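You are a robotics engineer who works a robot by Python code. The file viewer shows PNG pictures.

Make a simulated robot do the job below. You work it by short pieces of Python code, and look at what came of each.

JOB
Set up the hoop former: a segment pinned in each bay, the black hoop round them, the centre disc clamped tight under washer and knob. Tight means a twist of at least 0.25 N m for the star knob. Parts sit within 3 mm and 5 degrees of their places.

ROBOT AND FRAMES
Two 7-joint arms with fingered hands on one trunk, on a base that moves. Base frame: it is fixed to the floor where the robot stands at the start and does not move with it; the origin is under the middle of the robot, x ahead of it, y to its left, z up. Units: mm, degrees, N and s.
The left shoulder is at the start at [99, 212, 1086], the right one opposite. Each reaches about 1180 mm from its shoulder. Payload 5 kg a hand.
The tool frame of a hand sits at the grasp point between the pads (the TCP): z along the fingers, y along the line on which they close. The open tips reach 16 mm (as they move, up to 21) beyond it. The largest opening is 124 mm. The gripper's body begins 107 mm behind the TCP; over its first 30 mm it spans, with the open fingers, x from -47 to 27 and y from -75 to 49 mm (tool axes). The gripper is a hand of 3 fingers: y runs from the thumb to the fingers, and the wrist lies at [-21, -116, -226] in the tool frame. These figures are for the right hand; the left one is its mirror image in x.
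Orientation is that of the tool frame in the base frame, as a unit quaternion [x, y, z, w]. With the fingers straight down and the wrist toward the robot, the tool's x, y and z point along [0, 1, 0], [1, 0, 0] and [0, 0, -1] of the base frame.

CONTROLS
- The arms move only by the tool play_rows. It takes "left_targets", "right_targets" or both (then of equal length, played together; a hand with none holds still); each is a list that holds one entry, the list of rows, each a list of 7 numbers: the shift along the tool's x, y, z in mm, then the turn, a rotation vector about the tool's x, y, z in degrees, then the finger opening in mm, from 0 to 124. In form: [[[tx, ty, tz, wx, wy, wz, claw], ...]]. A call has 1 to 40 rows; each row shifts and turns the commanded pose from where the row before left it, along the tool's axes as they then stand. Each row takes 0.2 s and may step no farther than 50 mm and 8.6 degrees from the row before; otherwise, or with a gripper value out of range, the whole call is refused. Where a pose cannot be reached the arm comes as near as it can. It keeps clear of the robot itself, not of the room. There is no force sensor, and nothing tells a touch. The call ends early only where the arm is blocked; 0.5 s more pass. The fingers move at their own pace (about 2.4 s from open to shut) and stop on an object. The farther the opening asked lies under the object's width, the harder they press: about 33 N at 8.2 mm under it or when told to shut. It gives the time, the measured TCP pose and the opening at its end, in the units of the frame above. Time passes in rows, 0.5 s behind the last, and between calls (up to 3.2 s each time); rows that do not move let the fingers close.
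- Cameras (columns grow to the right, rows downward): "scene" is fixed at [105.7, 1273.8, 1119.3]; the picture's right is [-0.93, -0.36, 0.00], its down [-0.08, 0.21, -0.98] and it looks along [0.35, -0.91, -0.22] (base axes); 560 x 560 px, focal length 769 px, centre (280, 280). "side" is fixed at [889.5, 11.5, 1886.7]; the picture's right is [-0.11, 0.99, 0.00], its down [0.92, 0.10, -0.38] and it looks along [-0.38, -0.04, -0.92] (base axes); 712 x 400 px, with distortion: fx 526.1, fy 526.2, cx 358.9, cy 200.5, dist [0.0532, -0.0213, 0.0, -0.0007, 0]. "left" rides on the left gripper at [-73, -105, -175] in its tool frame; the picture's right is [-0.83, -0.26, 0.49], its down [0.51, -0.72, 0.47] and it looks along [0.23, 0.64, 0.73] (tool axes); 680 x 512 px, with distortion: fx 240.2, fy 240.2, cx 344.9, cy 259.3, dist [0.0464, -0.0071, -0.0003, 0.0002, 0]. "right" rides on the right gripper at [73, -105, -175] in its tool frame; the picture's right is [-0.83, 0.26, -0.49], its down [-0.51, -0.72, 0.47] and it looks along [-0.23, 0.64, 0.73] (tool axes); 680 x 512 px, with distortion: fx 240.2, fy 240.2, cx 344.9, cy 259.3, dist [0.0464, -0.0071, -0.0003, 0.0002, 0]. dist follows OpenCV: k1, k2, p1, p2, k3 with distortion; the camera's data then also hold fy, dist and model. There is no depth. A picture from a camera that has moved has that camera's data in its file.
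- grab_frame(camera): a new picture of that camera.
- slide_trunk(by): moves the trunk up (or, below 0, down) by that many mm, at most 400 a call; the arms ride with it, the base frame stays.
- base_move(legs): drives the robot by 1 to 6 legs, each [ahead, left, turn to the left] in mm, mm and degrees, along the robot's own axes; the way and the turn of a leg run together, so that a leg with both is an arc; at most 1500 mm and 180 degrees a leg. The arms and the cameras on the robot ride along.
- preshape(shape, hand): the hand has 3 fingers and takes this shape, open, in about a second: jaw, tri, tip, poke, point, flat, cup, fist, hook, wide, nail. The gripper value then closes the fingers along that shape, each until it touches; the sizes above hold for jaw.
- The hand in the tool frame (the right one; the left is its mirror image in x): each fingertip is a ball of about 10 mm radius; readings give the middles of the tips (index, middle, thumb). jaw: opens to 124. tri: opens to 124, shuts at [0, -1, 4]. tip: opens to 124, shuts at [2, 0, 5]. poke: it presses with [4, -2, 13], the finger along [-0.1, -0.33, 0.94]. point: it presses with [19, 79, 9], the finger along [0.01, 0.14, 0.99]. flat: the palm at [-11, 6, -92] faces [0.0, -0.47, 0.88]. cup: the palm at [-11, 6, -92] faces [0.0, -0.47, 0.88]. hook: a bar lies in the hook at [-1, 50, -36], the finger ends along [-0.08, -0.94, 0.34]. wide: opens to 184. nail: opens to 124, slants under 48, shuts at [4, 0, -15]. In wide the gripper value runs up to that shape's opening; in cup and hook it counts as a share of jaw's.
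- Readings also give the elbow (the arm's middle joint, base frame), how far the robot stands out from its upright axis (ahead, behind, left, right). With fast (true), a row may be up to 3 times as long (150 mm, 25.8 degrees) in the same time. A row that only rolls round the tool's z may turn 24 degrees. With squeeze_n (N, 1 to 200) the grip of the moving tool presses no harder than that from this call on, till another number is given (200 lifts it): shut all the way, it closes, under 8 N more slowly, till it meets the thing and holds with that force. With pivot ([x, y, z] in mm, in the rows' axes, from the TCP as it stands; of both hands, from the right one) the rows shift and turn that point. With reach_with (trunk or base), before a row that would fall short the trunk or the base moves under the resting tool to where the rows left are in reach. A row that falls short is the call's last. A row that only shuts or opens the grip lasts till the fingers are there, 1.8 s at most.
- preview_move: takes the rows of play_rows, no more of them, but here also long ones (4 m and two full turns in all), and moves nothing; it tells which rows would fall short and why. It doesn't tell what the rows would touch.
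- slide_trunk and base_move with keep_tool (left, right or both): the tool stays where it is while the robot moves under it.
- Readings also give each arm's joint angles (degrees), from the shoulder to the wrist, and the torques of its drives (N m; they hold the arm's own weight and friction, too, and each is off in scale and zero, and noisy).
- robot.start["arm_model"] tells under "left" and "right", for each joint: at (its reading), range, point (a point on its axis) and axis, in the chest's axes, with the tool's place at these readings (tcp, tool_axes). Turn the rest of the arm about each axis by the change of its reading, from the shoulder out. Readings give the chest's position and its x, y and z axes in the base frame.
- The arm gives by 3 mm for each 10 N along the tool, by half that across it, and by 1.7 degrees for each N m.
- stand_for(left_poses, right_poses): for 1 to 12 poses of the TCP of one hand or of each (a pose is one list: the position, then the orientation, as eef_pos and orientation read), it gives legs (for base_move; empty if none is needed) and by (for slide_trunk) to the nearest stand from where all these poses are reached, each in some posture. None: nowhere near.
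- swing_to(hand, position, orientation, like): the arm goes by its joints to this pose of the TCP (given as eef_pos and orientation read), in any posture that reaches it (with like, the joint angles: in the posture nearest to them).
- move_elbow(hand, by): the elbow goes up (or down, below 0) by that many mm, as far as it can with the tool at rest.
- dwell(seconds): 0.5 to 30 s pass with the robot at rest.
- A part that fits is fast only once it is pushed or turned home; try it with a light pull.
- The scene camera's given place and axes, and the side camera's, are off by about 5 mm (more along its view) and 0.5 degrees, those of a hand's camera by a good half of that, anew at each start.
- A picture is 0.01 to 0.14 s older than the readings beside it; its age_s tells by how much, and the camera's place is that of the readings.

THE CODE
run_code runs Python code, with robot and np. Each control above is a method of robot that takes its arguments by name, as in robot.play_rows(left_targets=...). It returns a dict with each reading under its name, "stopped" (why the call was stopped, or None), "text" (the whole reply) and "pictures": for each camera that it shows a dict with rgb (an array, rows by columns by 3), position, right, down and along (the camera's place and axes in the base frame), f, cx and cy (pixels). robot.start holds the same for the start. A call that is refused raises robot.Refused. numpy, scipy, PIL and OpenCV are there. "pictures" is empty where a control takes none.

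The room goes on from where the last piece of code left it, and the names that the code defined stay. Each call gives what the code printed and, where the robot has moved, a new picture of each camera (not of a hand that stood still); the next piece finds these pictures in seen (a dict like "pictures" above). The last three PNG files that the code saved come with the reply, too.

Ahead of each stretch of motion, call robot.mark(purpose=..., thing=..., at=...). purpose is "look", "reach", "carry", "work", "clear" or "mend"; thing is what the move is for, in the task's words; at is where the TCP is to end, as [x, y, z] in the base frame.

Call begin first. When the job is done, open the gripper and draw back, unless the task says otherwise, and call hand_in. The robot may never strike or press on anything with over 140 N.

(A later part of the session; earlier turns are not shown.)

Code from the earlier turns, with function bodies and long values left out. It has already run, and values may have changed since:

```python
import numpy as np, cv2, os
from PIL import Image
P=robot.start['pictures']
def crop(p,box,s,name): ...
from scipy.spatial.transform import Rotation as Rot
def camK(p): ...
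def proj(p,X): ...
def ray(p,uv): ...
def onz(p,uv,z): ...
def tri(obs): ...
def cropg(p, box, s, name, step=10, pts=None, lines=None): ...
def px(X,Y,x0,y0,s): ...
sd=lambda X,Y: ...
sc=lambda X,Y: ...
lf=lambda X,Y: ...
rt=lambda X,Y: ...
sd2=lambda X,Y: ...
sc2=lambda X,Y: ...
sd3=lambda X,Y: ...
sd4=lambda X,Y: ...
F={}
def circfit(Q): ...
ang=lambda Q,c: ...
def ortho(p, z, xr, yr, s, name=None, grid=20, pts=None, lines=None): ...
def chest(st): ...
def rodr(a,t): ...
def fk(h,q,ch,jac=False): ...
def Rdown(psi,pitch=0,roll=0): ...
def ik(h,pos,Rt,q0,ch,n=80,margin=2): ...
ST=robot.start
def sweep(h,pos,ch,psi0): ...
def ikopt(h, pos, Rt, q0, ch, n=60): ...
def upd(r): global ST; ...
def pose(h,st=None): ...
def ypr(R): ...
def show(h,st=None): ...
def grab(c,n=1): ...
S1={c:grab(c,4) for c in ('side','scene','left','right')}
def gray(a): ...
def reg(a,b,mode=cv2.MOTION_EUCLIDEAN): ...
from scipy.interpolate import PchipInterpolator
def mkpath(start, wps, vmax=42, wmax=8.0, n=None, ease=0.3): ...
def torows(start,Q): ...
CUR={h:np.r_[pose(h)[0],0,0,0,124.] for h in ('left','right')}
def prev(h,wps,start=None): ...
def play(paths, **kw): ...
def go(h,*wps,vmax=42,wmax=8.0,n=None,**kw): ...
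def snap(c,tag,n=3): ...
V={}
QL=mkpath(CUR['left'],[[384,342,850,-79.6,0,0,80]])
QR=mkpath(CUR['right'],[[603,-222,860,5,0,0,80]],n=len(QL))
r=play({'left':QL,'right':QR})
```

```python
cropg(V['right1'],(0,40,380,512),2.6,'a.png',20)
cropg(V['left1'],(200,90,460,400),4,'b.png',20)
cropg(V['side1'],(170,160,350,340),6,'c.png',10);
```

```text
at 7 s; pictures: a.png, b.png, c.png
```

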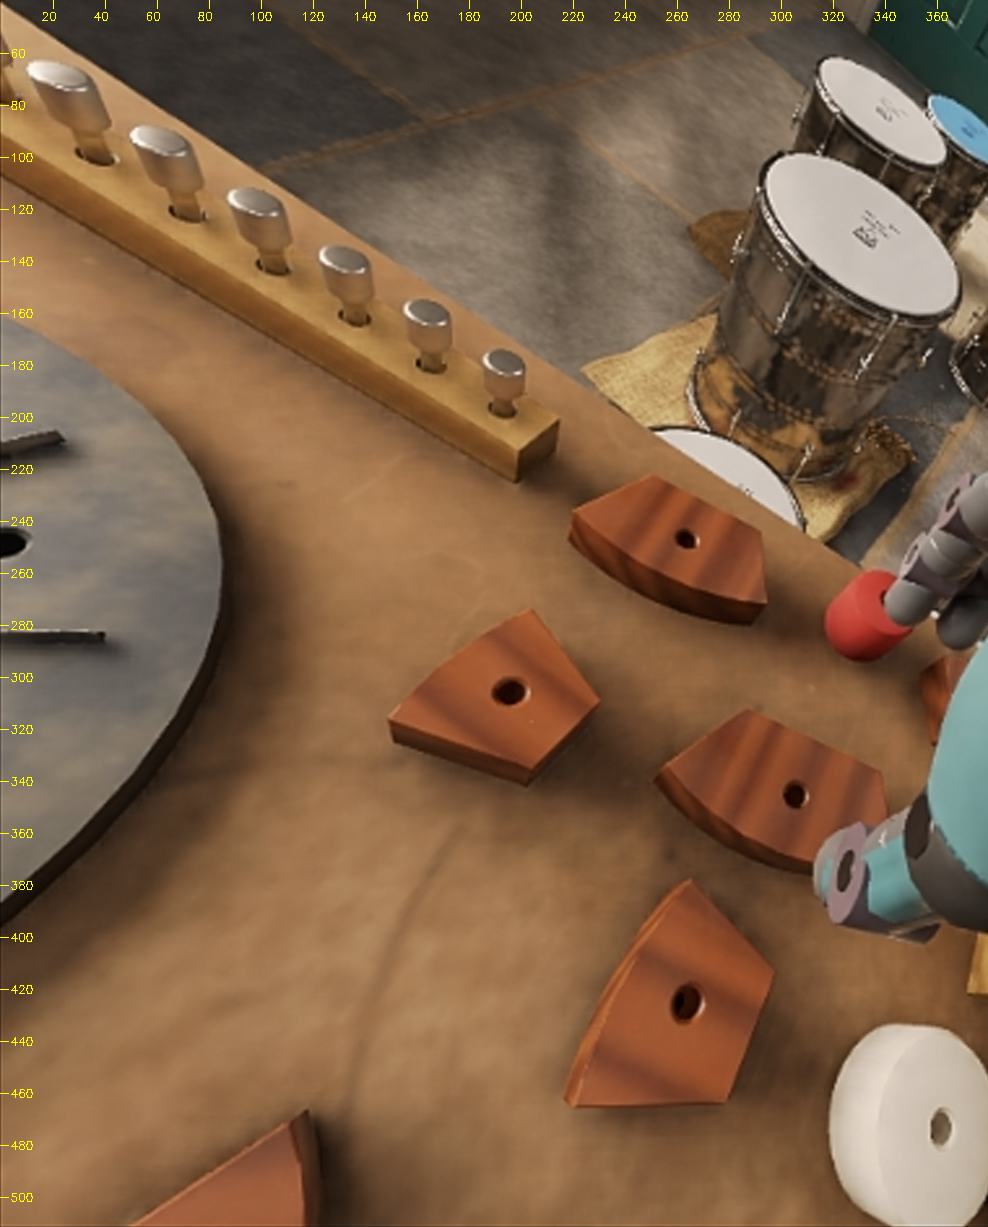

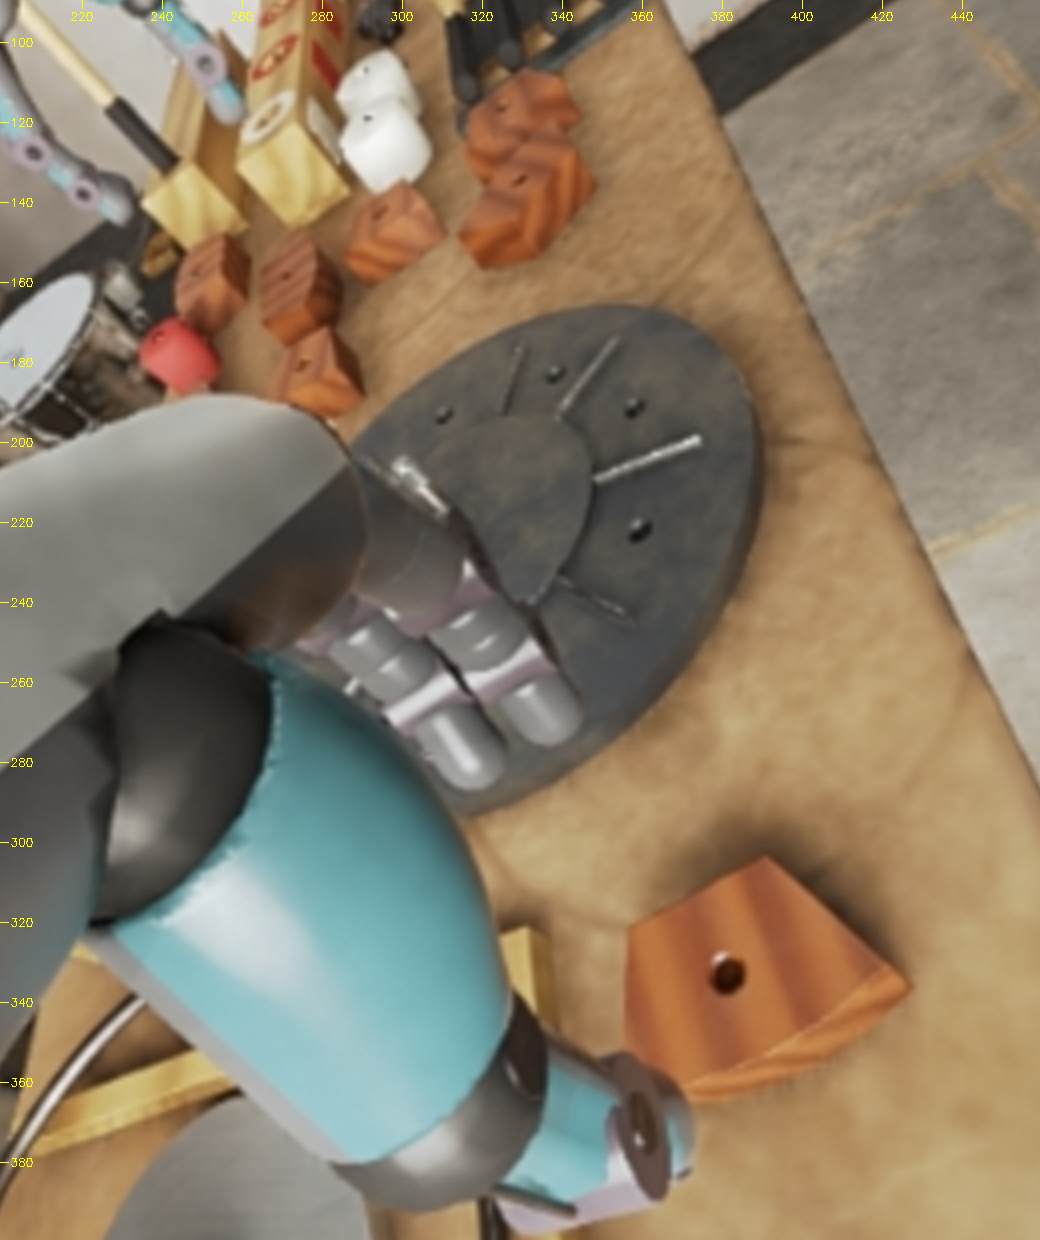

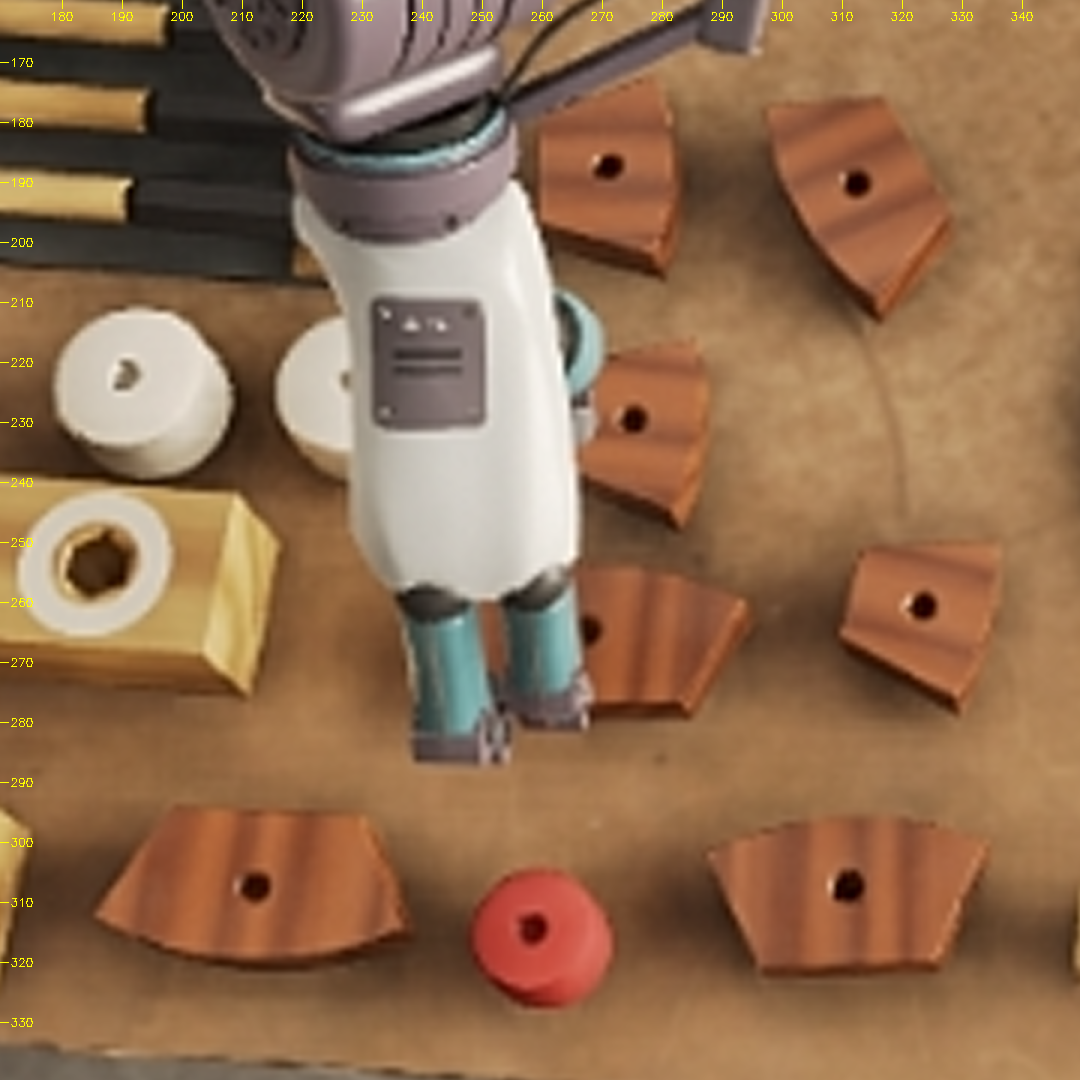

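```python
from scipy.ndimage import map_coordinates
W={};PR={}
def par(n,v,s): W[n]=float(v);PR[n]=(float(v),s)
for c in ('side','scene'):
    for i,s in enumerate([5,5,10,.5,.5,.5]): par(f'{c}.{i}',0,s)
for c in ('left','right'):
    for i,s in enumerate([3,3,5,.3,.3,.3]): par(f'{c}.{i}',0,s)
MOUNT={'left':np.array([-73,-105,-175.]),'right':np.array([73,-105,-175.])}
def addview(tag,objs,excl=()):
    p=V[tag]; K,d,R,C=camK(p); p['R0']=R;p['C0']=C
    p['names']=[f"{p['cam']}.{i}" for i in range(6)]
    if p['cam'] in MOUNT:
        e,Re=p['eef']; p['C0']=(C+e+Re@MOUNT[p['cam']])/2
        for i,s in enumerate([.55,.55,.55,.06,.06,.06]): par(f'{tag}.v{i}',0,s)
        p['names']+=[f'{tag}.v{i}' for i in range(6)]
    p['objs']=list(objs); p['excl']=list(excl)
    p['img']=cv2.GaussianBlur(p['rgb'].astype(np.float32),(0,0),0.5)
    return p
def cam(p,w=None):
    w=w or W
    if isinstance(p,str): p=V[p]
    x=np.array([w[n] for n in p['names']]); x=x[:6]+(x[6:] if len(x)>6 else 0)
    R=Rot.from_rotvec(x[3:],degrees=True).as_matrix()@p['R0']
    q={k:p[k] for k in ('f','cx','cy','fy','dist','rgb') if k in p}
    q.update(position=p['C0']+p['R0'].T@x[:3],right=R[0],down=R[1],along=R[2]); return q
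def circ(x,y,z,r,n,a0=0,a1=360):
    a=np.radians(a0+(np.arange(n)+.5)/n*(a1-a0))
    return np.c_[x+r*np.cos(a),y+r*np.sin(a),np.full(n,z)],np.c_[-np.sin(a),np.cos(a),0*a]
def line(a,b,n,m=0.08):
    a=np.array(a,float);b=np.array(b,float);t=np.linspace(m,1-m,n)[:,None]
    return a+(b-a)*t,np.tile((b-a)/np.linalg.norm(b-a),(n,1))
BAYW=[47,43,51,35,59,39,55,31]; BAYA=np.r_[0,-np.cumsum([(BAYW[i]+BAYW[i+1])/2 for i in range(7)])]
for n,v,s in [('fx',470,8),('fy',101,8),('fa',-164.8,3),('zt',734,8),('ph',15.5,3),('Rp',140,3),('rh',97,2),('rc',6.3,2),('sh',28,3),('Ro',121.5,2),('ri',71,2),('g',3,1),('sc',6.5,2),
              ('tx0',313,20),('tx1',745,20),('ty1',535,20),('ta',1,3)]: par(n,v,s)
def bay(i,w=None):
    w=w or W; a=w['fa']+BAYA[i]; return np.array([w['fx']+w['rh']*np.cos(np.radians(a)),w['fy']+w['rh']*np.sin(np.radians(a)),a])
def segpoly(w,wd,n=10):
    h=np.radians(wd/2);ao=h-np.arcsin(w['g']/w['Ro']); yi=w['ri']*np.tan(h)-w['g']/np.cos(h)
    a=np.linspace(-ao,ao,n); return np.r_[np.c_[w['Ro']*np.cos(a),w['Ro']*np.sin(a)],[[w['ri'],yi],[w['ri'],-yi]]]-[w['rh'],0],ao
def rz(a): a=np.radians(a); return np.array([[np.cos(a),-np.sin(a),0],[np.sin(a),np.cos(a),0],[0,0,1]])
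OBJ={}
def f_former(w):
    zp=w['zt']+w['ph']; L=[circ(w['fx'],w['fy'],zp,w['Rp'],90)]
    for i in range(8):
        b=bay(i,w); L.append(circ(b[0],b[1],zp,w['rc'],12))
    return L
OBJ['former']=dict(f=f_former,names=['fx','fy','fa','zt','ph','Rp','rh','rc'],occ=lambda w:[(circ(w['fx'],w['fy'],0,w['Rp'],32)[0][:,:2],w['zt'],w['zt']+w['ph'])])
def f_table(w):
    R=rz(w['ta']);T=lambda x,y:R@np.array([x,y,w['zt']])
    return [line(T(w['tx0'],-290),T(w['tx0'],w['ty1']),50,.01),line(T(w['tx1'],-380),T(w['tx1'],w['ty1']),50,.01),line(T(w['tx0'],w['ty1']),T(w['tx1'],w['ty1']),30,.02)]
OBJ['table']=dict(f=f_table,names=['zt','tx0','tx1','ty1','ta'],occ=lambda w:[])
def addseg(name,x,y,th,wd,lvl='table',s=(10,10,10,4)):
    par(name+'.x',x,s[0]);par(name+'.y',y,s[1]);par(name+'.t',th,s[2]);par(name+'.w',wd,s[3])
    z0=lambda w:w['zt']+(w['ph'] if lvl=='bay' else 0)
    def f(w):
        Q,ao=segpoly(w,w[name+'.w']);R=rz(w[name+'.t']);o=np.array([w[name+'.x'],w[name+'.y'],z0(w)]);L=[]
        for z in (w['sh'],0):
            P3=np.c_[Q,np.full(len(Q),z)]
            L+=[circ(-w['rh'],0,z,w['Ro'],18,-np.degrees(ao)*.9,np.degrees(ao)*.9),line(P3[-3],P3[-2],10),line(P3[-2],P3[-1],10),line(P3[-1],P3[0],10)]
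        L.append(circ(0,0,w['sh'],w['sc'],12))
        return [(a@R.T+o,b@R.T) for a,b in L]
    def occ(w):
        Q,ao=segpoly(w,w[name+'.w']);R=rz(w[name+'.t']); return [(Q@R[:2,:2].T+[w[name+'.x'],w[name+'.y']],z0(w),z0(w)+w['sh'])]
    OBJ[name]=dict(f=f,names=[name+'.'+k for k in 'xytw']+['zt','ph','sh','Ro','ri','g','rh','sc'],occ=occ,wt=[1,1,1,1,.4,.4,.4,.4,.6])
def occluded(C,X,prisms,sh=0.35):
    out=np.zeros(len(X),bool);D=X-C
    for Q,z0,z1 in prisms:
        E=np.roll(Q,-1,0)-Q;N=np.c_[E[:,1],-E[:,0],np.zeros(len(E))];N/=np.linalg.norm(N,axis=1)[:,None]
        if (N[:,:2]*(Q-Q.mean(0))).sum()<0:N=-N
        b=(N[:,:2]*Q).sum(1); N=np.r_[N,[[0,0,1],[0,0,-1]]];b=np.r_[b-sh,z1-0.05,-z0+2]
        num=b-N@C;den=D@N.T
        with np.errstate(divide='ignore',invalid='ignore'): t=num/den
        tin=np.where(den<0,t,-1e9).max(1);tout=np.where(den>0,t,1e9).min(1)
        out|=(np.maximum(tin,0)<np.minimum(tout,1))
    return out
HANDPOLY=np.array([(680,275),(560,225),(480,195),(430,186),(400,194),(385,220),(385,262),(355,300),(345,350),(335,400),(380,405),(440,365),(465,345),(520,420),(600,470),(620,512),(680,512)],float)
def handmask(p):
    m=np.zeros(p['rgb'].shape[:2],np.uint8)
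    if p['cam'] in MOUNT:
        Q=HANDPOLY.copy()
        if p['cam']=='left': Q[:,0]=686-Q[:,0]
        cv2.fillPoly(m,[Q.astype(np.int32)],1)
        q=cam(p);e,Re=p['eef']; sg=1 if p['cam']=='right' else -1
        for k,t in enumerate(p['tips']):
            b=[np.array([sg*2,55,-75.]),np.array([-sg*22,55,-75.]),np.array([0,-62,-70.])][k]
            for s in np.linspace(0,1,12):
                X=e+Re@(t*(1-s)+b*s);uv=proj(q,X)[0]; rad=(13.5+(5 if k==2 else 2.5)*min(1,s*4))*240/((X-q['position'])@q['along'])
                cv2.circle(m,(int(uv[0]),int(uv[1])),int(rad+1),1,-1)
    for e in p['excl']: cv2.fillPoly(m,[np.array(e if len(np.shape(e))==2 else [(e[0],e[1]),(e[2],e[1]),(e[2],e[3]),(e[0],e[3])],np.int32)],1)
    return m
def pts_of(o,w):
    L=OBJ[o]['f'](w); wt=OBJ[o].get('wt',[1]*len(L))
    return np.concatenate([a for a,b in L]),np.concatenate([b for a,b in L]),np.concatenate([np.full(len(a),k) for (a,b),k in zip(L,wt)])
def measure(tag,k,thr=4):
    p=V[tag];q=cam(p);m=handmask(p);H,Wd=m.shape;pr=[x for o in p['objs']+p.get('occs',[]) for x in OBJ[o]['occ'](W)];B=[]
    for o in p['objs']:
        X,T,wt=pts_of(o,W);uv=proj(q,X);t=proj(q,X+T*.2)-uv;t/=np.linalg.norm(t,axis=1)[:,None]+1e-12;n=np.c_[-t[:,1],t[:,0]]
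        Y=(X-q['position'])@np.array([q['right'],q['down'],q['along']]).T
        ok=(uv[:,0]>k+3)&(uv[:,0]<Wd-k-4)&(uv[:,1]>k+3)&(uv[:,1]<H-k-4)&(Y[:,2]>0)&(Y[:,0]**2+Y[:,1]**2<3.5*Y[:,2]**2)&(wt>0)
        ok&=~occluded(q['position'],X,pr); idx=np.where(ok)[0]
        idx=idx[m[uv[idx,1].astype(int),uv[idx,0].astype(int)]==0]
        if len(idx)==0: continue
        s=np.arange(-k-1,k+1.01,.25);G=0
        for dt in (-1,0,1):
            Z=uv[idx,None]+n[idx,None]*s[None,:,None]+t[idx,None]*dt*.8
            G=G+np.stack([map_coordinates(p['img'][...,c],[Z[...,1],Z[...,0]],order=1) for c in range(3)],-1)/3
        g=np.linalg.norm(G[:,4:]-G[:,:-4],axis=2);s2=s[2:-2]
        j=(g*np.exp(-.5*(s2/(k*.9))**2)).argmax(1); r=np.arange(len(idx))
        for it in range(4):
            j=np.clip(j,1,len(s2)-2); j=j+(g[r,j+1]>g[r,j]).astype(int)-((g[r,j-1]>g[r,j])&(g[r,j+1]<=g[r,j])).astype(int)
        good=(j>1)&(j<len(s2)-2);j=np.clip(j,2,len(s2)-3)
        a,b,c=g[r,j-2],g[r,j],g[r,j+2];off=s2[j]+.5*np.clip(.5*(a-c)/(a-2*b+c-1e-9),-1,1); good&=b>thr
        if good.any(): B.append(dict(tag=tag,o=o,idx=idx[good],uv=(uv[idx]+n[idx]*off[:,None])[good],n=n[idx][good],wt=(wt[idx]*np.clip(b/15,.3,1))[good]))
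    return B
def bres(b,w):
    X=b['X'](w) if 'X' in b else pts_of(b['o'],w)[0][b['idx']]
    return ((proj(cam(b['tag'],w),X)-b['uv'])*b['n']).sum(1)
def solve(B,free=None,it=3,sig=0.6,c=0.6):
    used=[n for b in B for n in V[b['tag']]['names']+(b['names'] if 'names' in b else OBJ[b['o']]['names'])]
    names=[n for n in dict.fromkeys(used) if (free is None or free(n)) and PR[n][1]>0];ix={n:i for i,n in enumerate(names)}
    for _ in range(it):
        A=np.diag([1/PR[n][1]**2 for n in names]);g=np.array([(W[n]-PR[n][0])/PR[n][1]**2 for n in names])
        for b in B:
            r=bres(b,W);ns=[n for n in dict.fromkeys(V[b['tag']]['names']+(b['names'] if 'names' in b else OBJ[b['o']]['names'])) if n in ix];J=[]
            if not ns: continue
            for n in ns:
                v=W[n];W[n]=v+1e-3;J.append((bres(b,W)-r)/1e-3);W[n]=v
            J=np.array(J).T;wt=b['wt']/sig**2/(1+(r/c)**2)**1.5;I=[ix[n] for n in ns]
            A[np.ix_(I,I)]+=J.T@(J*wt[:,None]);g[I]+=J.T@(r*wt)
        d=np.linalg.solve(A,-g)
        for n,x in zip(names,d):W[n]+=x
    SD.update(dict(zip(names,np.sqrt(np.diag(np.linalg.inv(A))))))
SD={}
def ptblock(tag,uv,X,names,wt=1):
    return dict(tag=tag,X=lambda w:np.tile(X(w),(2,1)),names=names,uv=np.tile(uv,(2,1)),n=np.eye(2),wt=np.ones(2)*wt)
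def overlay(tag,box,s,name,B=None,objs=None):
    p=V[tag];q=cam(p);c=cropg(p,box,s,None,20);f=lambda u,v:(int(round(((u+0.5-box[0])*s-0.5)*4)),int(round(((v+0.5-box[1])*s-0.5)*4)))
    objs=objs or p['objs'];pr=[x for o in objs for x in OBJ[o]['occ'](W)]
    for o in objs:
        X=pts_of(o,W)[0];X=X[~occluded(q['position'],X,pr)]; X=X[(X-q['position'])@q['along']>20]
        for u,v in proj(q,X):
            if abs(u)<3000 and abs(v)<3000: cv2.circle(c,f(u,v),5,(0,255,255),-1,cv2.LINE_AA,2)
    for b in B or []:
        if b['tag']==tag and 'o' in b:
            for (u,v),r in zip(b['uv'],bres(b,W)):
                if abs(r)>1: cv2.circle(c,f(u,v),5,(255,0,0),-1,cv2.LINE_AA,2)
    if name: Image.fromarray(c).save(name)
    return c
def pw(*ns): print({n:(round(W[n],2),round(float(SD.get(n,0)),2)) for n in W if any(n==k or (k.endswith('.') and n.startswith(k)) for k in ns)})
for nm,x,y,t,wd in [('L',384,342,100.4,43),('A',683,-114,188,51),('B',706,-322,3.7,55),('C',582,-100,99,31),('D',603,-222,185,59),('E',416,-149,-56,47),('F',420,-245,103,39),('G',520,-212,103,35)]: addseg(nm,x,y,t,wd)
ALL=['former','table']+list('LABCDEFG')
snap('scene','scene1')
addview('side0',ALL,[[(120,100),(250,170),(280,215),(330,215),(330,255),(275,265),(285,315),(275,400),(220,400),(215,270),(120,180)],(600,100,712,275)])
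addview('side1',ALL,[[(150,100),(300,145),(300,172),(258,180),(272,215),(270,290),(235,290),(215,200)],(500,100,712,198)])
addview('scene0',ALL);addview('left0',['former','table','L']);addview('right0',['table','A','B','former']);addview('left1',ALL);addview('right1',ALL)
PB=[]
for k,o in F.items():
    for c,uv in o.items():
        if k[0]=='H': i=int(k[1]); PB.append(ptblock(c+'0',uv,lambda w,i=i:np.r_[bay(i,w)[:2],w['zt']+w['ph']],OBJ['former']['names']))
        elif k[:3]=='seg': s=k[3]; PB.append(ptblock(c+'0',uv,lambda w,s=s:np.r_[w[s+'.x'],w[s+'.y'],w['zt']+w['sh']],OBJ[s]['names']))
def segpt(tag,s,uv): PB.append(ptblock(tag,uv,lambda w,s=s:np.r_[w[s+'.x'],w[s+'.y'],w['zt']+w['sh']],OBJ[s]['names']))
for s,uv in dict(A=(686,538),C=(511,691),D=(795,794),G=(687,1002)).items(): segpt('right1',s,px(*uv,0,40,2.6))
for s,uv in dict(L=(727,972),E=(519,180),F=(503,106),C=(302,368),D=(287,276)).items(): segpt('left1',s,px(*uv,200,90,4))
for s,uv in dict(A=(847,886),B=(253,887),C=(921,605),G=(632,418),E=(855,183),F=(607,166)).items(): segpt('side1',s,px(*uv,170,160,6))
for i,uv in {1:(640,528),0:(632,406),7:(555,373),6:(444,415)}.items(): PB.append(ptblock('left1',px(*uv,200,90,4),lambda w,i=i:np.r_[bay(i,w)[:2],w['zt']+w['ph']],OBJ['former']['names']))
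for k in [k for k in F if k[:3]=='pin' or k in('dischole','studtop','knob')]:
    X,r=tri([(P[c],uv) for c,uv in F[k].items() if c!='right'])
    for a,v in zip('xyz',X): par(k+'.'+a,v,15)
    for c,uv in F[k].items(): PB.append(ptblock(c+'0',uv,lambda w,k=k:np.array([w[k+'.'+a] for a in 'xyz']),[k+'.'+a for a in 'xyz']))
for i,uv in enumerate([(503,360),(427,310),(345,259),(257,201),(160,139),(60,75)]):
    k='pin%d'%i;PB.append(ptblock('right1',px(*uv,0,40,2.6),lambda w,k=k:np.array([w[k+'.'+a] for a in 'xyz']),[k+'.'+a for a in 'xyz']))
solve(PB,it=5,c=10)
print(np.std(np.concatenate([bres(b,W) for b in PB])))
pw('side.','scene.');pw('left.','right.');pw('fx','fy','fa','zt','ph','rh','sh')
overlay('side1',(170,140,630,390),3,'a.png');overlay('right1',(0,40,380,512),2.4,'b.png');overlay('left0',(330,80,680,512),2.5,'c.png');
```

```text
0.20520999851870253
{'side.0': (np.float64(-1.39), 3.88), 'side.1': (np.float64(-1.8), 4.13), 'side.2': (np.float64(2.41), 3.32), 'side.3': (np.float64(0.14), 0.2), 'side.4': (np.float64(-0.04), 0.18), 'side.5': (np.float64(-0.06), 0.13), 'scene.0': (np.float64(1.59), 2.72), 'scene.1': (np.float64(0.63), 2.66), 'scene.2': (np.float64(-5.89), 3.49), 'scene.3': (np.float64(0.04), 0.09), 'scene.4': (np.float64(-0.22), 0.13), 'scene.5': (np.float64(0.21), 0.15)}
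{'left.0': (np.float64(1.72), 1.42), 'left.1': (np.float64(-1.99), 1.7), 'left.2': (np.float64(0.49), 1.89), 'left.3': (np.float64(0.07), 0.16), 'left.4': (np.float64(-0.04), 0.14), 'left.5': (np.float64(-0.04), 0.15), 'right.0': (np.float64(-0.74), 1.77), 'right.1': (np.float64(-4.96), 1.86), 'right.2': (np.float64(2.52), 2.16), 'right.3': (np.float64(-0.18), 0.17), 'right.4': (np.float64(0.0), 0.21), 'right.5': (np.float64(-0.29), 0.14)}
{'fx': (np.float64(470.3), 1.09), 'fy': (np.float64(99.47), 1.28), 'fa': (np.float64(-164.75), 0.18), 'zt': (np.float64(731.5), 2.9), 'ph': (np.float64(15.58), 2.07), 'rh': (np.float64(96.97), 0.35), 'sh': (np.float64(27.57), 2.07)}
at 7 s; pictures: a.png, b.png, c.png
```

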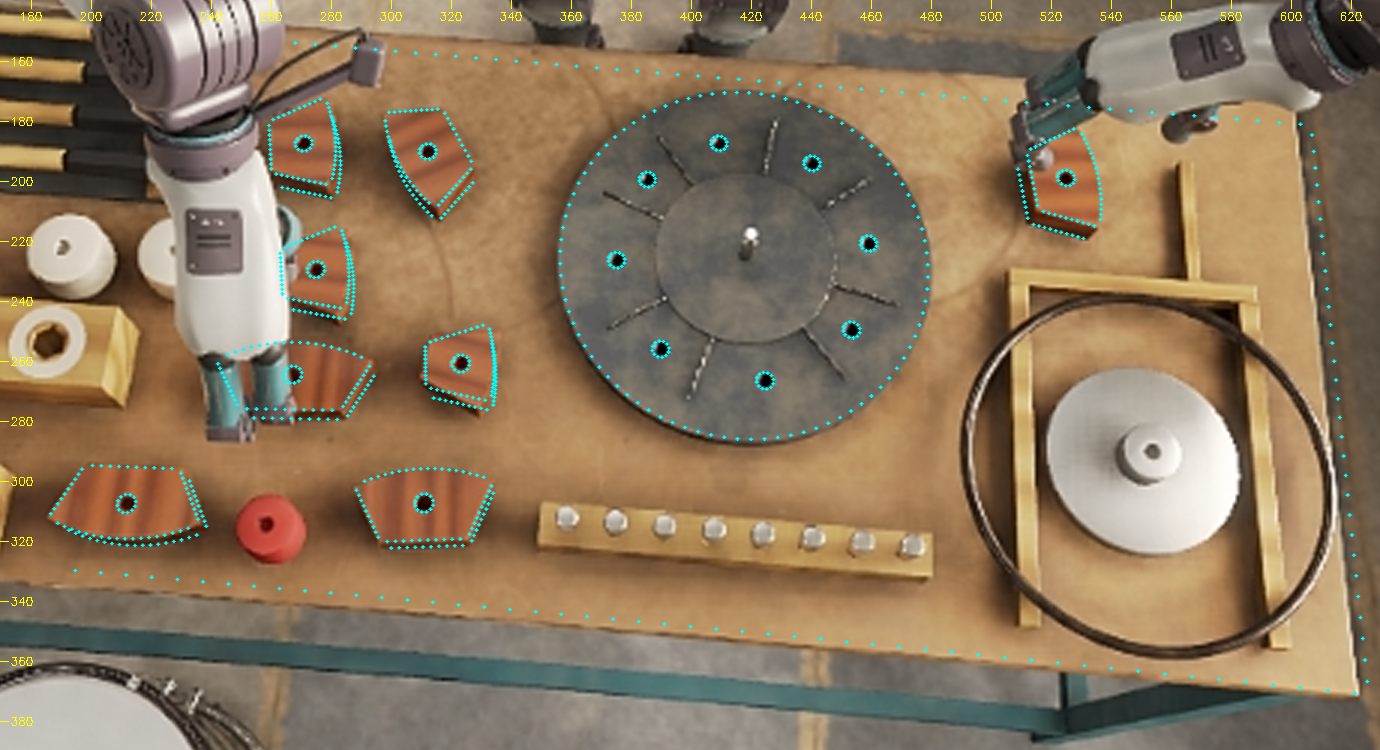

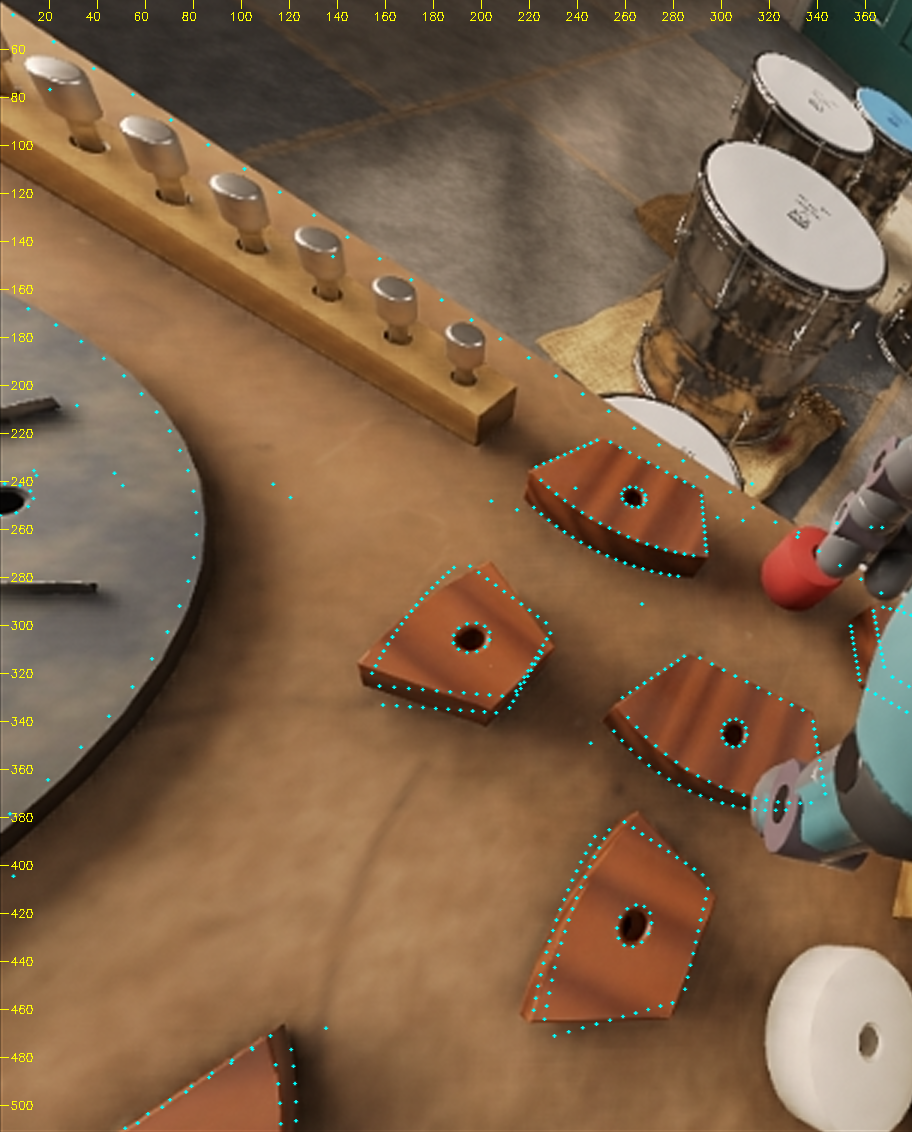

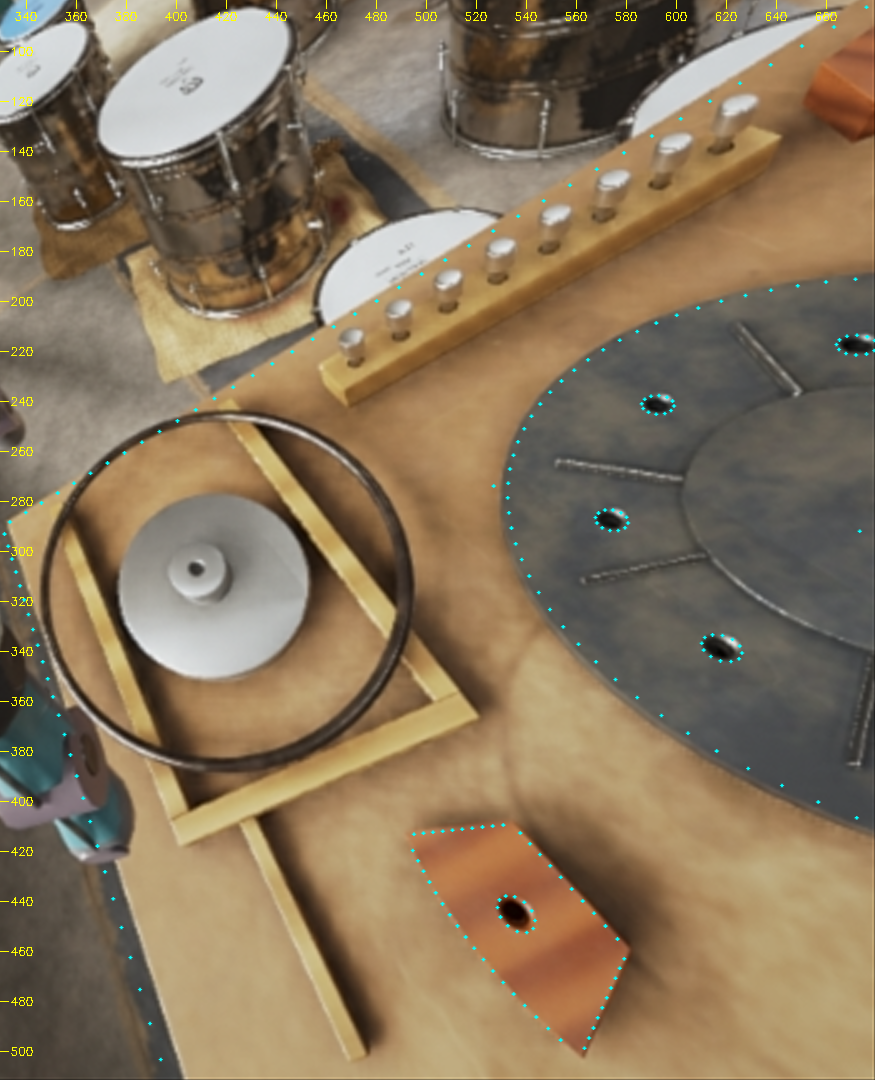

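```python
W['C.t']=90;W['G.t']=97;W['Rp']=141
for tag,uv,nm in [('side0',sd2(858,1211),'c1'),('side0',sd3(1085,169),'c0')]: print(onz(cam(tag),uv,W['zt']))
print(onz(cam('side0'),[sd4(1010,157),sd4(900,905)],W['zt']))
W['ty1']=527;W['tx0']=304;W['tx1']=750;W['ta']=1.3
TAGS=['side0','side1','scene0','left0','right0','left1','right1']
objonly=lambda n:not any(n.startswith(k) for k in ('side','scene','left','right')) and n not in('zt','ph','sh','rh','ri','Ro','g','sc','rc','fx','fy','fa')
for k in (5,4,3):
    B=[b for t in TAGS for b in measure(t,k)]; solve(B,objonly,it=2,c=1.5)
for k in (2.5,2,1.5):
    B=[b for t in TAGS for b in measure(t,k)]; solve(B+PB,None,it=2)
for t in TAGS: r=np.concatenate([bres(b,W) for b in B if b['tag']==t]); print(t,len(r),np.median(np.abs(r)).round(2))
def pw(*ns): print('  '.join(f"{n}={W[n]:.2f}({SD.get(n,0):.2f})" for n in W if any(n==k or (k.endswith('.') and n.startswith(k)) for k in ns)))
pw('side.','scene.');pw('left.','right.');pw('fx','fy','fa','zt','ph','rh','sh','Rp','rc','Ro','ri','g','sc','tx0','tx1','ty1','ta')
for s in 'LABCDEFG': pw(s+'.')
overlay('side1',(170,140,630,390),3,'a.png',B);overlay('right1',(0,140,380,512),3,'b.png',B);overlay('left1',(200,90,460,400),3.5,'c.png',B);
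```

```text
[[736.98 541.47 731.5 ]]
[[280.23 528.67 731.5 ]]
[[ 308.69 -317.09  731.5 ]
 [ 757.55 -291.65  731.5 ]]
side0 726 0.19
side1 817 0.19
scene0 930 0.25
left0 203 0.2
right0 171 0.2
left1 665 0.27
right1 369 0.18
side.0=-0.85(2.14)  side.1=0.37(2.19)  side.2=-0.98(2.70)  side.3=0.04(0.09)  side.4=0.01(0.09)  side.5=-0.04(0.10)  scene.0=-0.83(1.96)  scene.1=0.50(1.99)  scene.2=-11.97(2.26)  scene.3=0.06(0.02)  scene.4=-0.28(0.11)  scene.5=0.28(0.04)
left.0=1.72(1.13)  left.1=-1.69(1.14)  left.2=0.97(1.59)  left.3=0.10(0.08)  left.4=-0.02(0.08)  left.5=-0.03(0.09)  right.0=-0.00(1.56)  right.1=-5.04(1.48)  right.2=2.43(1.80)  right.3=-0.27(0.10)  right.4=0.02(0.12)  right.5=-0.34(0.09)
fx=470.42(0.89)  fy=100.28(0.93)  fa=-164.82(0.12)  zt=730.64(2.08)  ph=15.89(0.15)  Rp=142.76(0.30)  rh=97.01(0.22)  rc=4.92(0.08)  sh=28.09(0.15)  Ro=121.26(0.29)  ri=69.88(0.22)  g=2.35(0.34)  sc=5.19(0.09)  tx0=293.72(1.05)  tx1=752.16(1.22)  ty1=521.93(1.16)  ta=1.60(0.11)
L.x=382.82(0.68)  L.y=340.74(0.71)  L.t=100.35(0.29)  L.w=43.08(0.41)
A.x=684.01(1.32)  A.y=-115.18(1.34)  A.t=188.67(0.24)  A.w=51.29(0.40)
B.x=706.87(1.65)  B.y=-324.59(1.70)  B.t=3.34(0.30)  B.w=55.75(0.43)
C.x=579.89(1.22)  C.y=-102.82(1.26)  C.t=83.04(0.36)  C.w=31.20(0.41)
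D.x=601.19(1.43)  D.y=-224.36(1.50)  D.t=186.24(0.35)  D.w=58.47(0.52)
E.x=413.93(1.26)  E.y=-152.15(1.33)  E.t=-55.00(0.36)  E.w=47.92(0.42)
F.x=416.45(1.43)  F.y=-247.92(1.50)  F.t=99.27(0.68)  F.w=39.60(0.49)
G.x=519.02(1.38)  G.y=-221.22(1.45)  G.t=91.99(0.36)  G.w=34.94(0.41)
at 7 s; pictures: a.png, b.png, c.png
```

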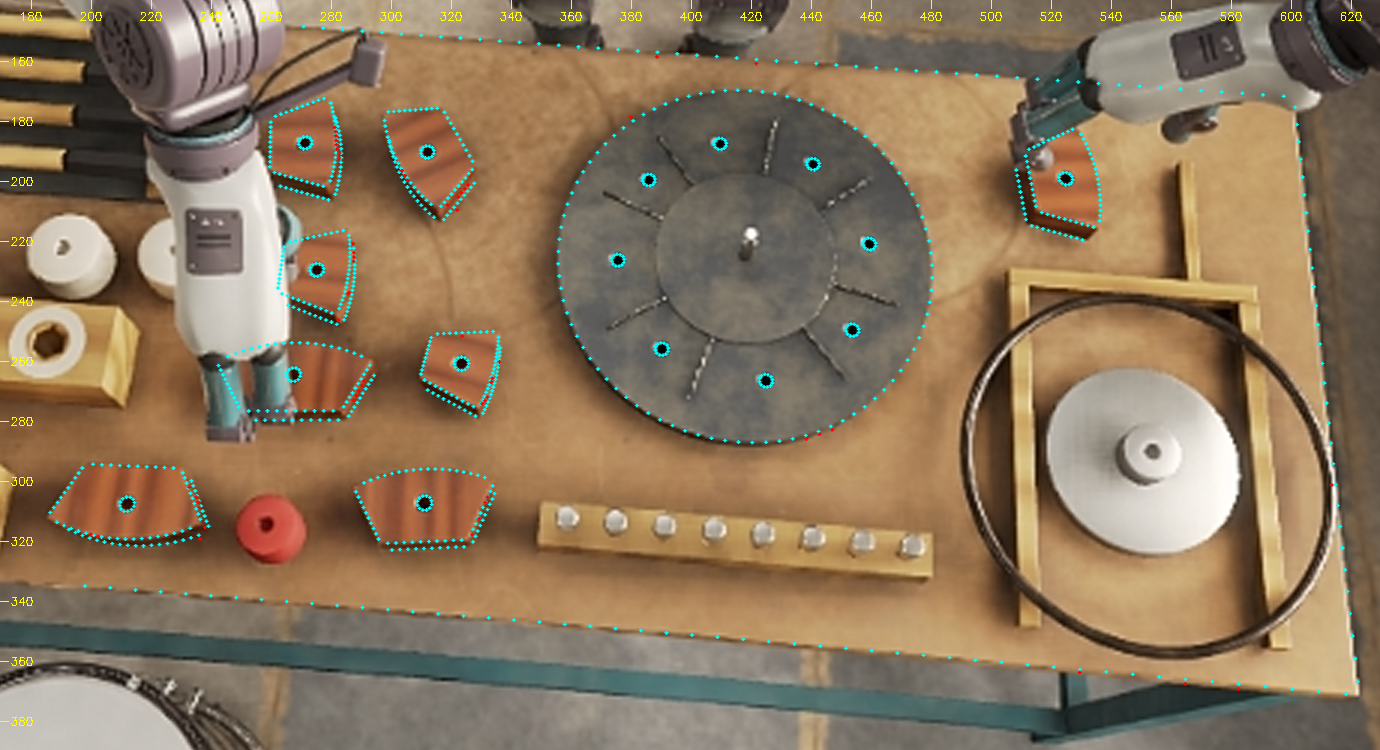

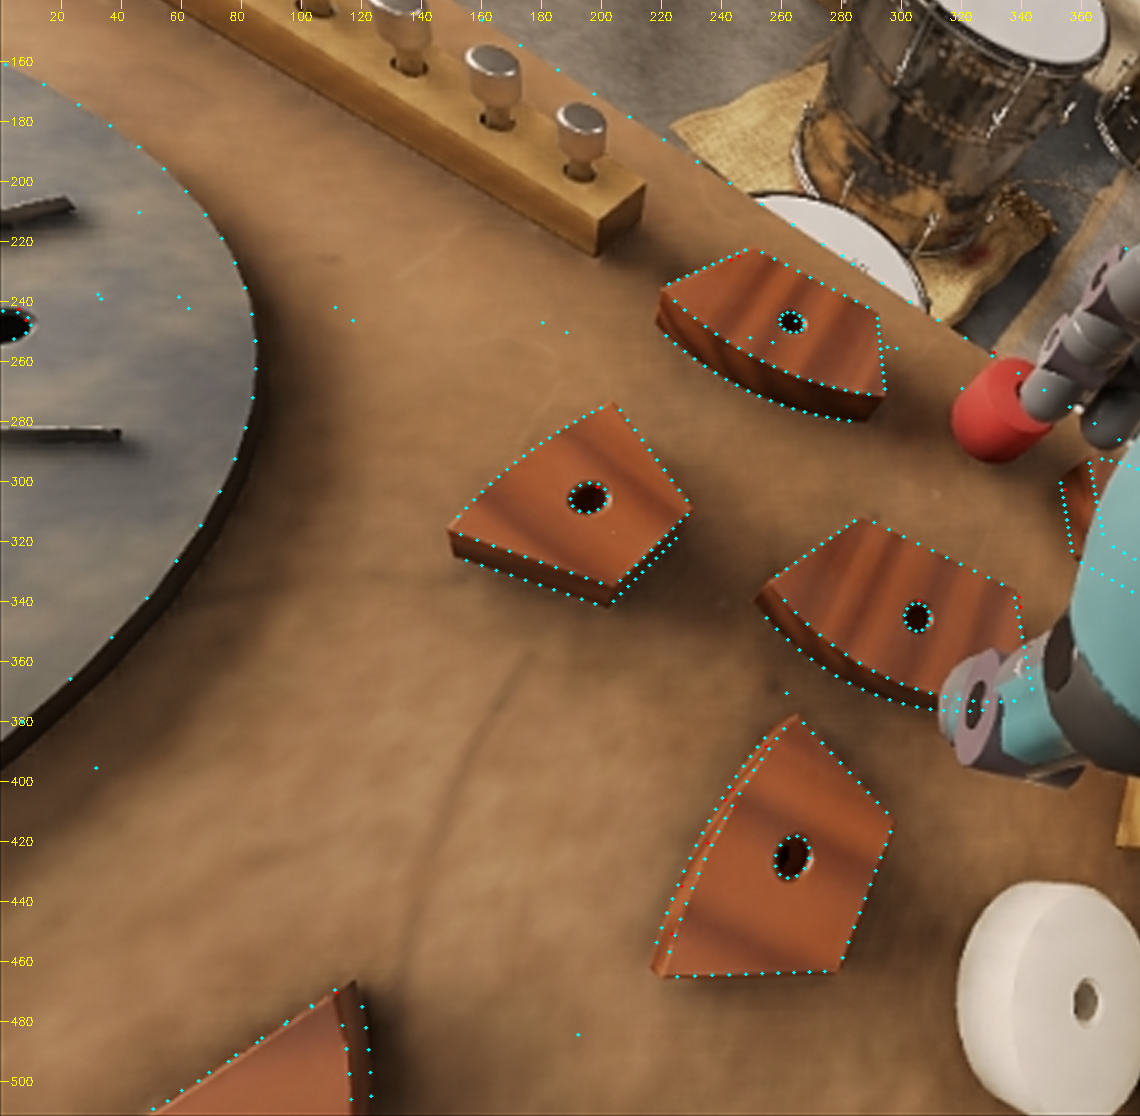

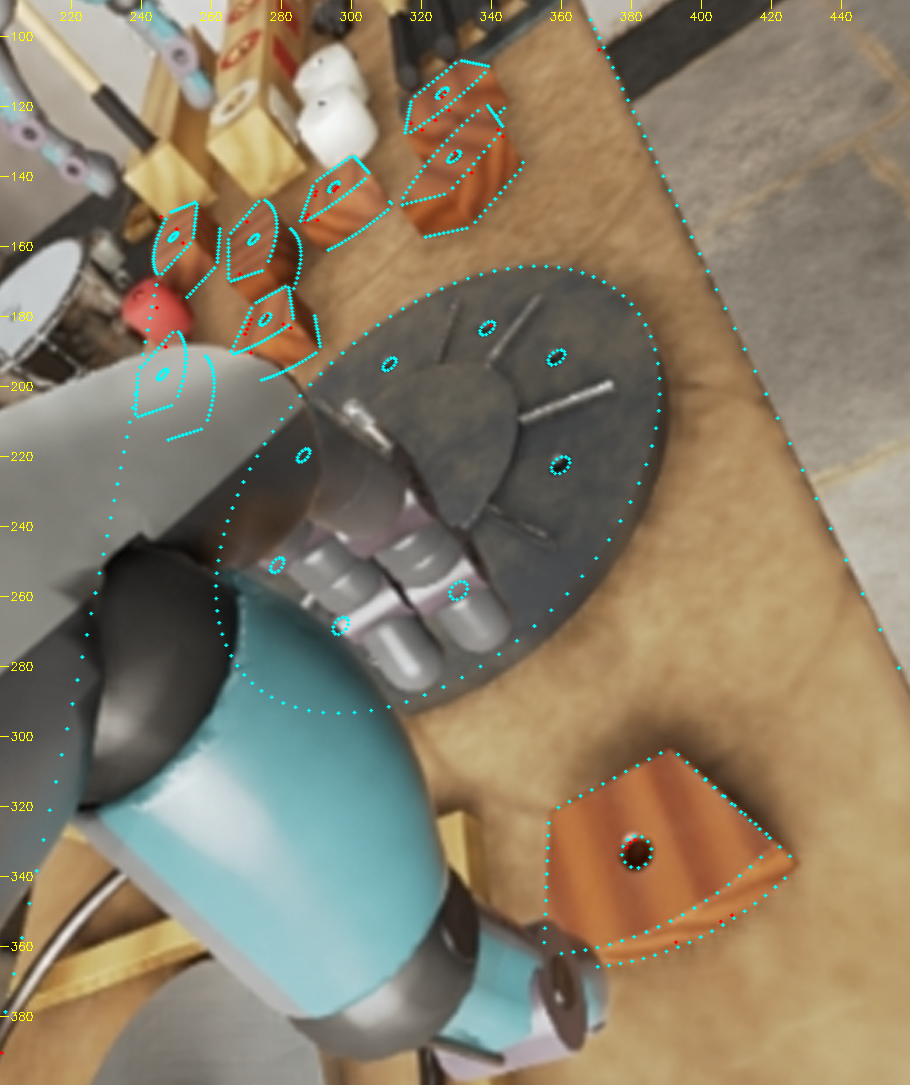

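```python
for s,wd in dict(L=43,A=51,B=55,C=31,D=59,E=47,F=39,G=35).items(): W[s+'.w']=wd;PR[s+'.w']=(wd,0.15)
def tipcirc(tag,hv,r=10):
    q=cam(tag);e,Re=V[hv]['eef'];L=[]
    for t in V[hv]['tips']:
        X=e+Re@t;d=X-q['position'];d/=np.linalg.norm(d);u=np.cross(d,[0,0,1]);u/=np.linalg.norm(u);v=np.cross(d,u);a=np.linspace(0,2*np.pi,30)[:,None]
        L.append(proj(q,X+r*(np.cos(a)*u+np.sin(a)*v)))
    return L
def hcat(ims,name):
    H=max(i.shape[0] for i in ims); Image.fromarray(np.concatenate([np.pad(i,((0,H-i.shape[0]),(0,4),(0,0))) for i in ims],1)).save(name)
hcat([cropg(V['left1'],(290,230,390,410),6,None,20,lines=tipcirc('left1','left1')),cropg(V['right1'],(300,230,400,410),6,None,20,lines=tipcirc('right1','right1'))],'a.png')
addview('scene1',['former'])
hcat([cropg(V['scene0'],(130,160,290,230),6,None,20,lines=tipcirc('scene0','left0')),cropg(V['scene1'],(300,290,360,360),8,None,20,lines=tipcirc('scene1','left1'))],'b.png')
```

```text
at 7 s; pictures: a.png, b.png
```

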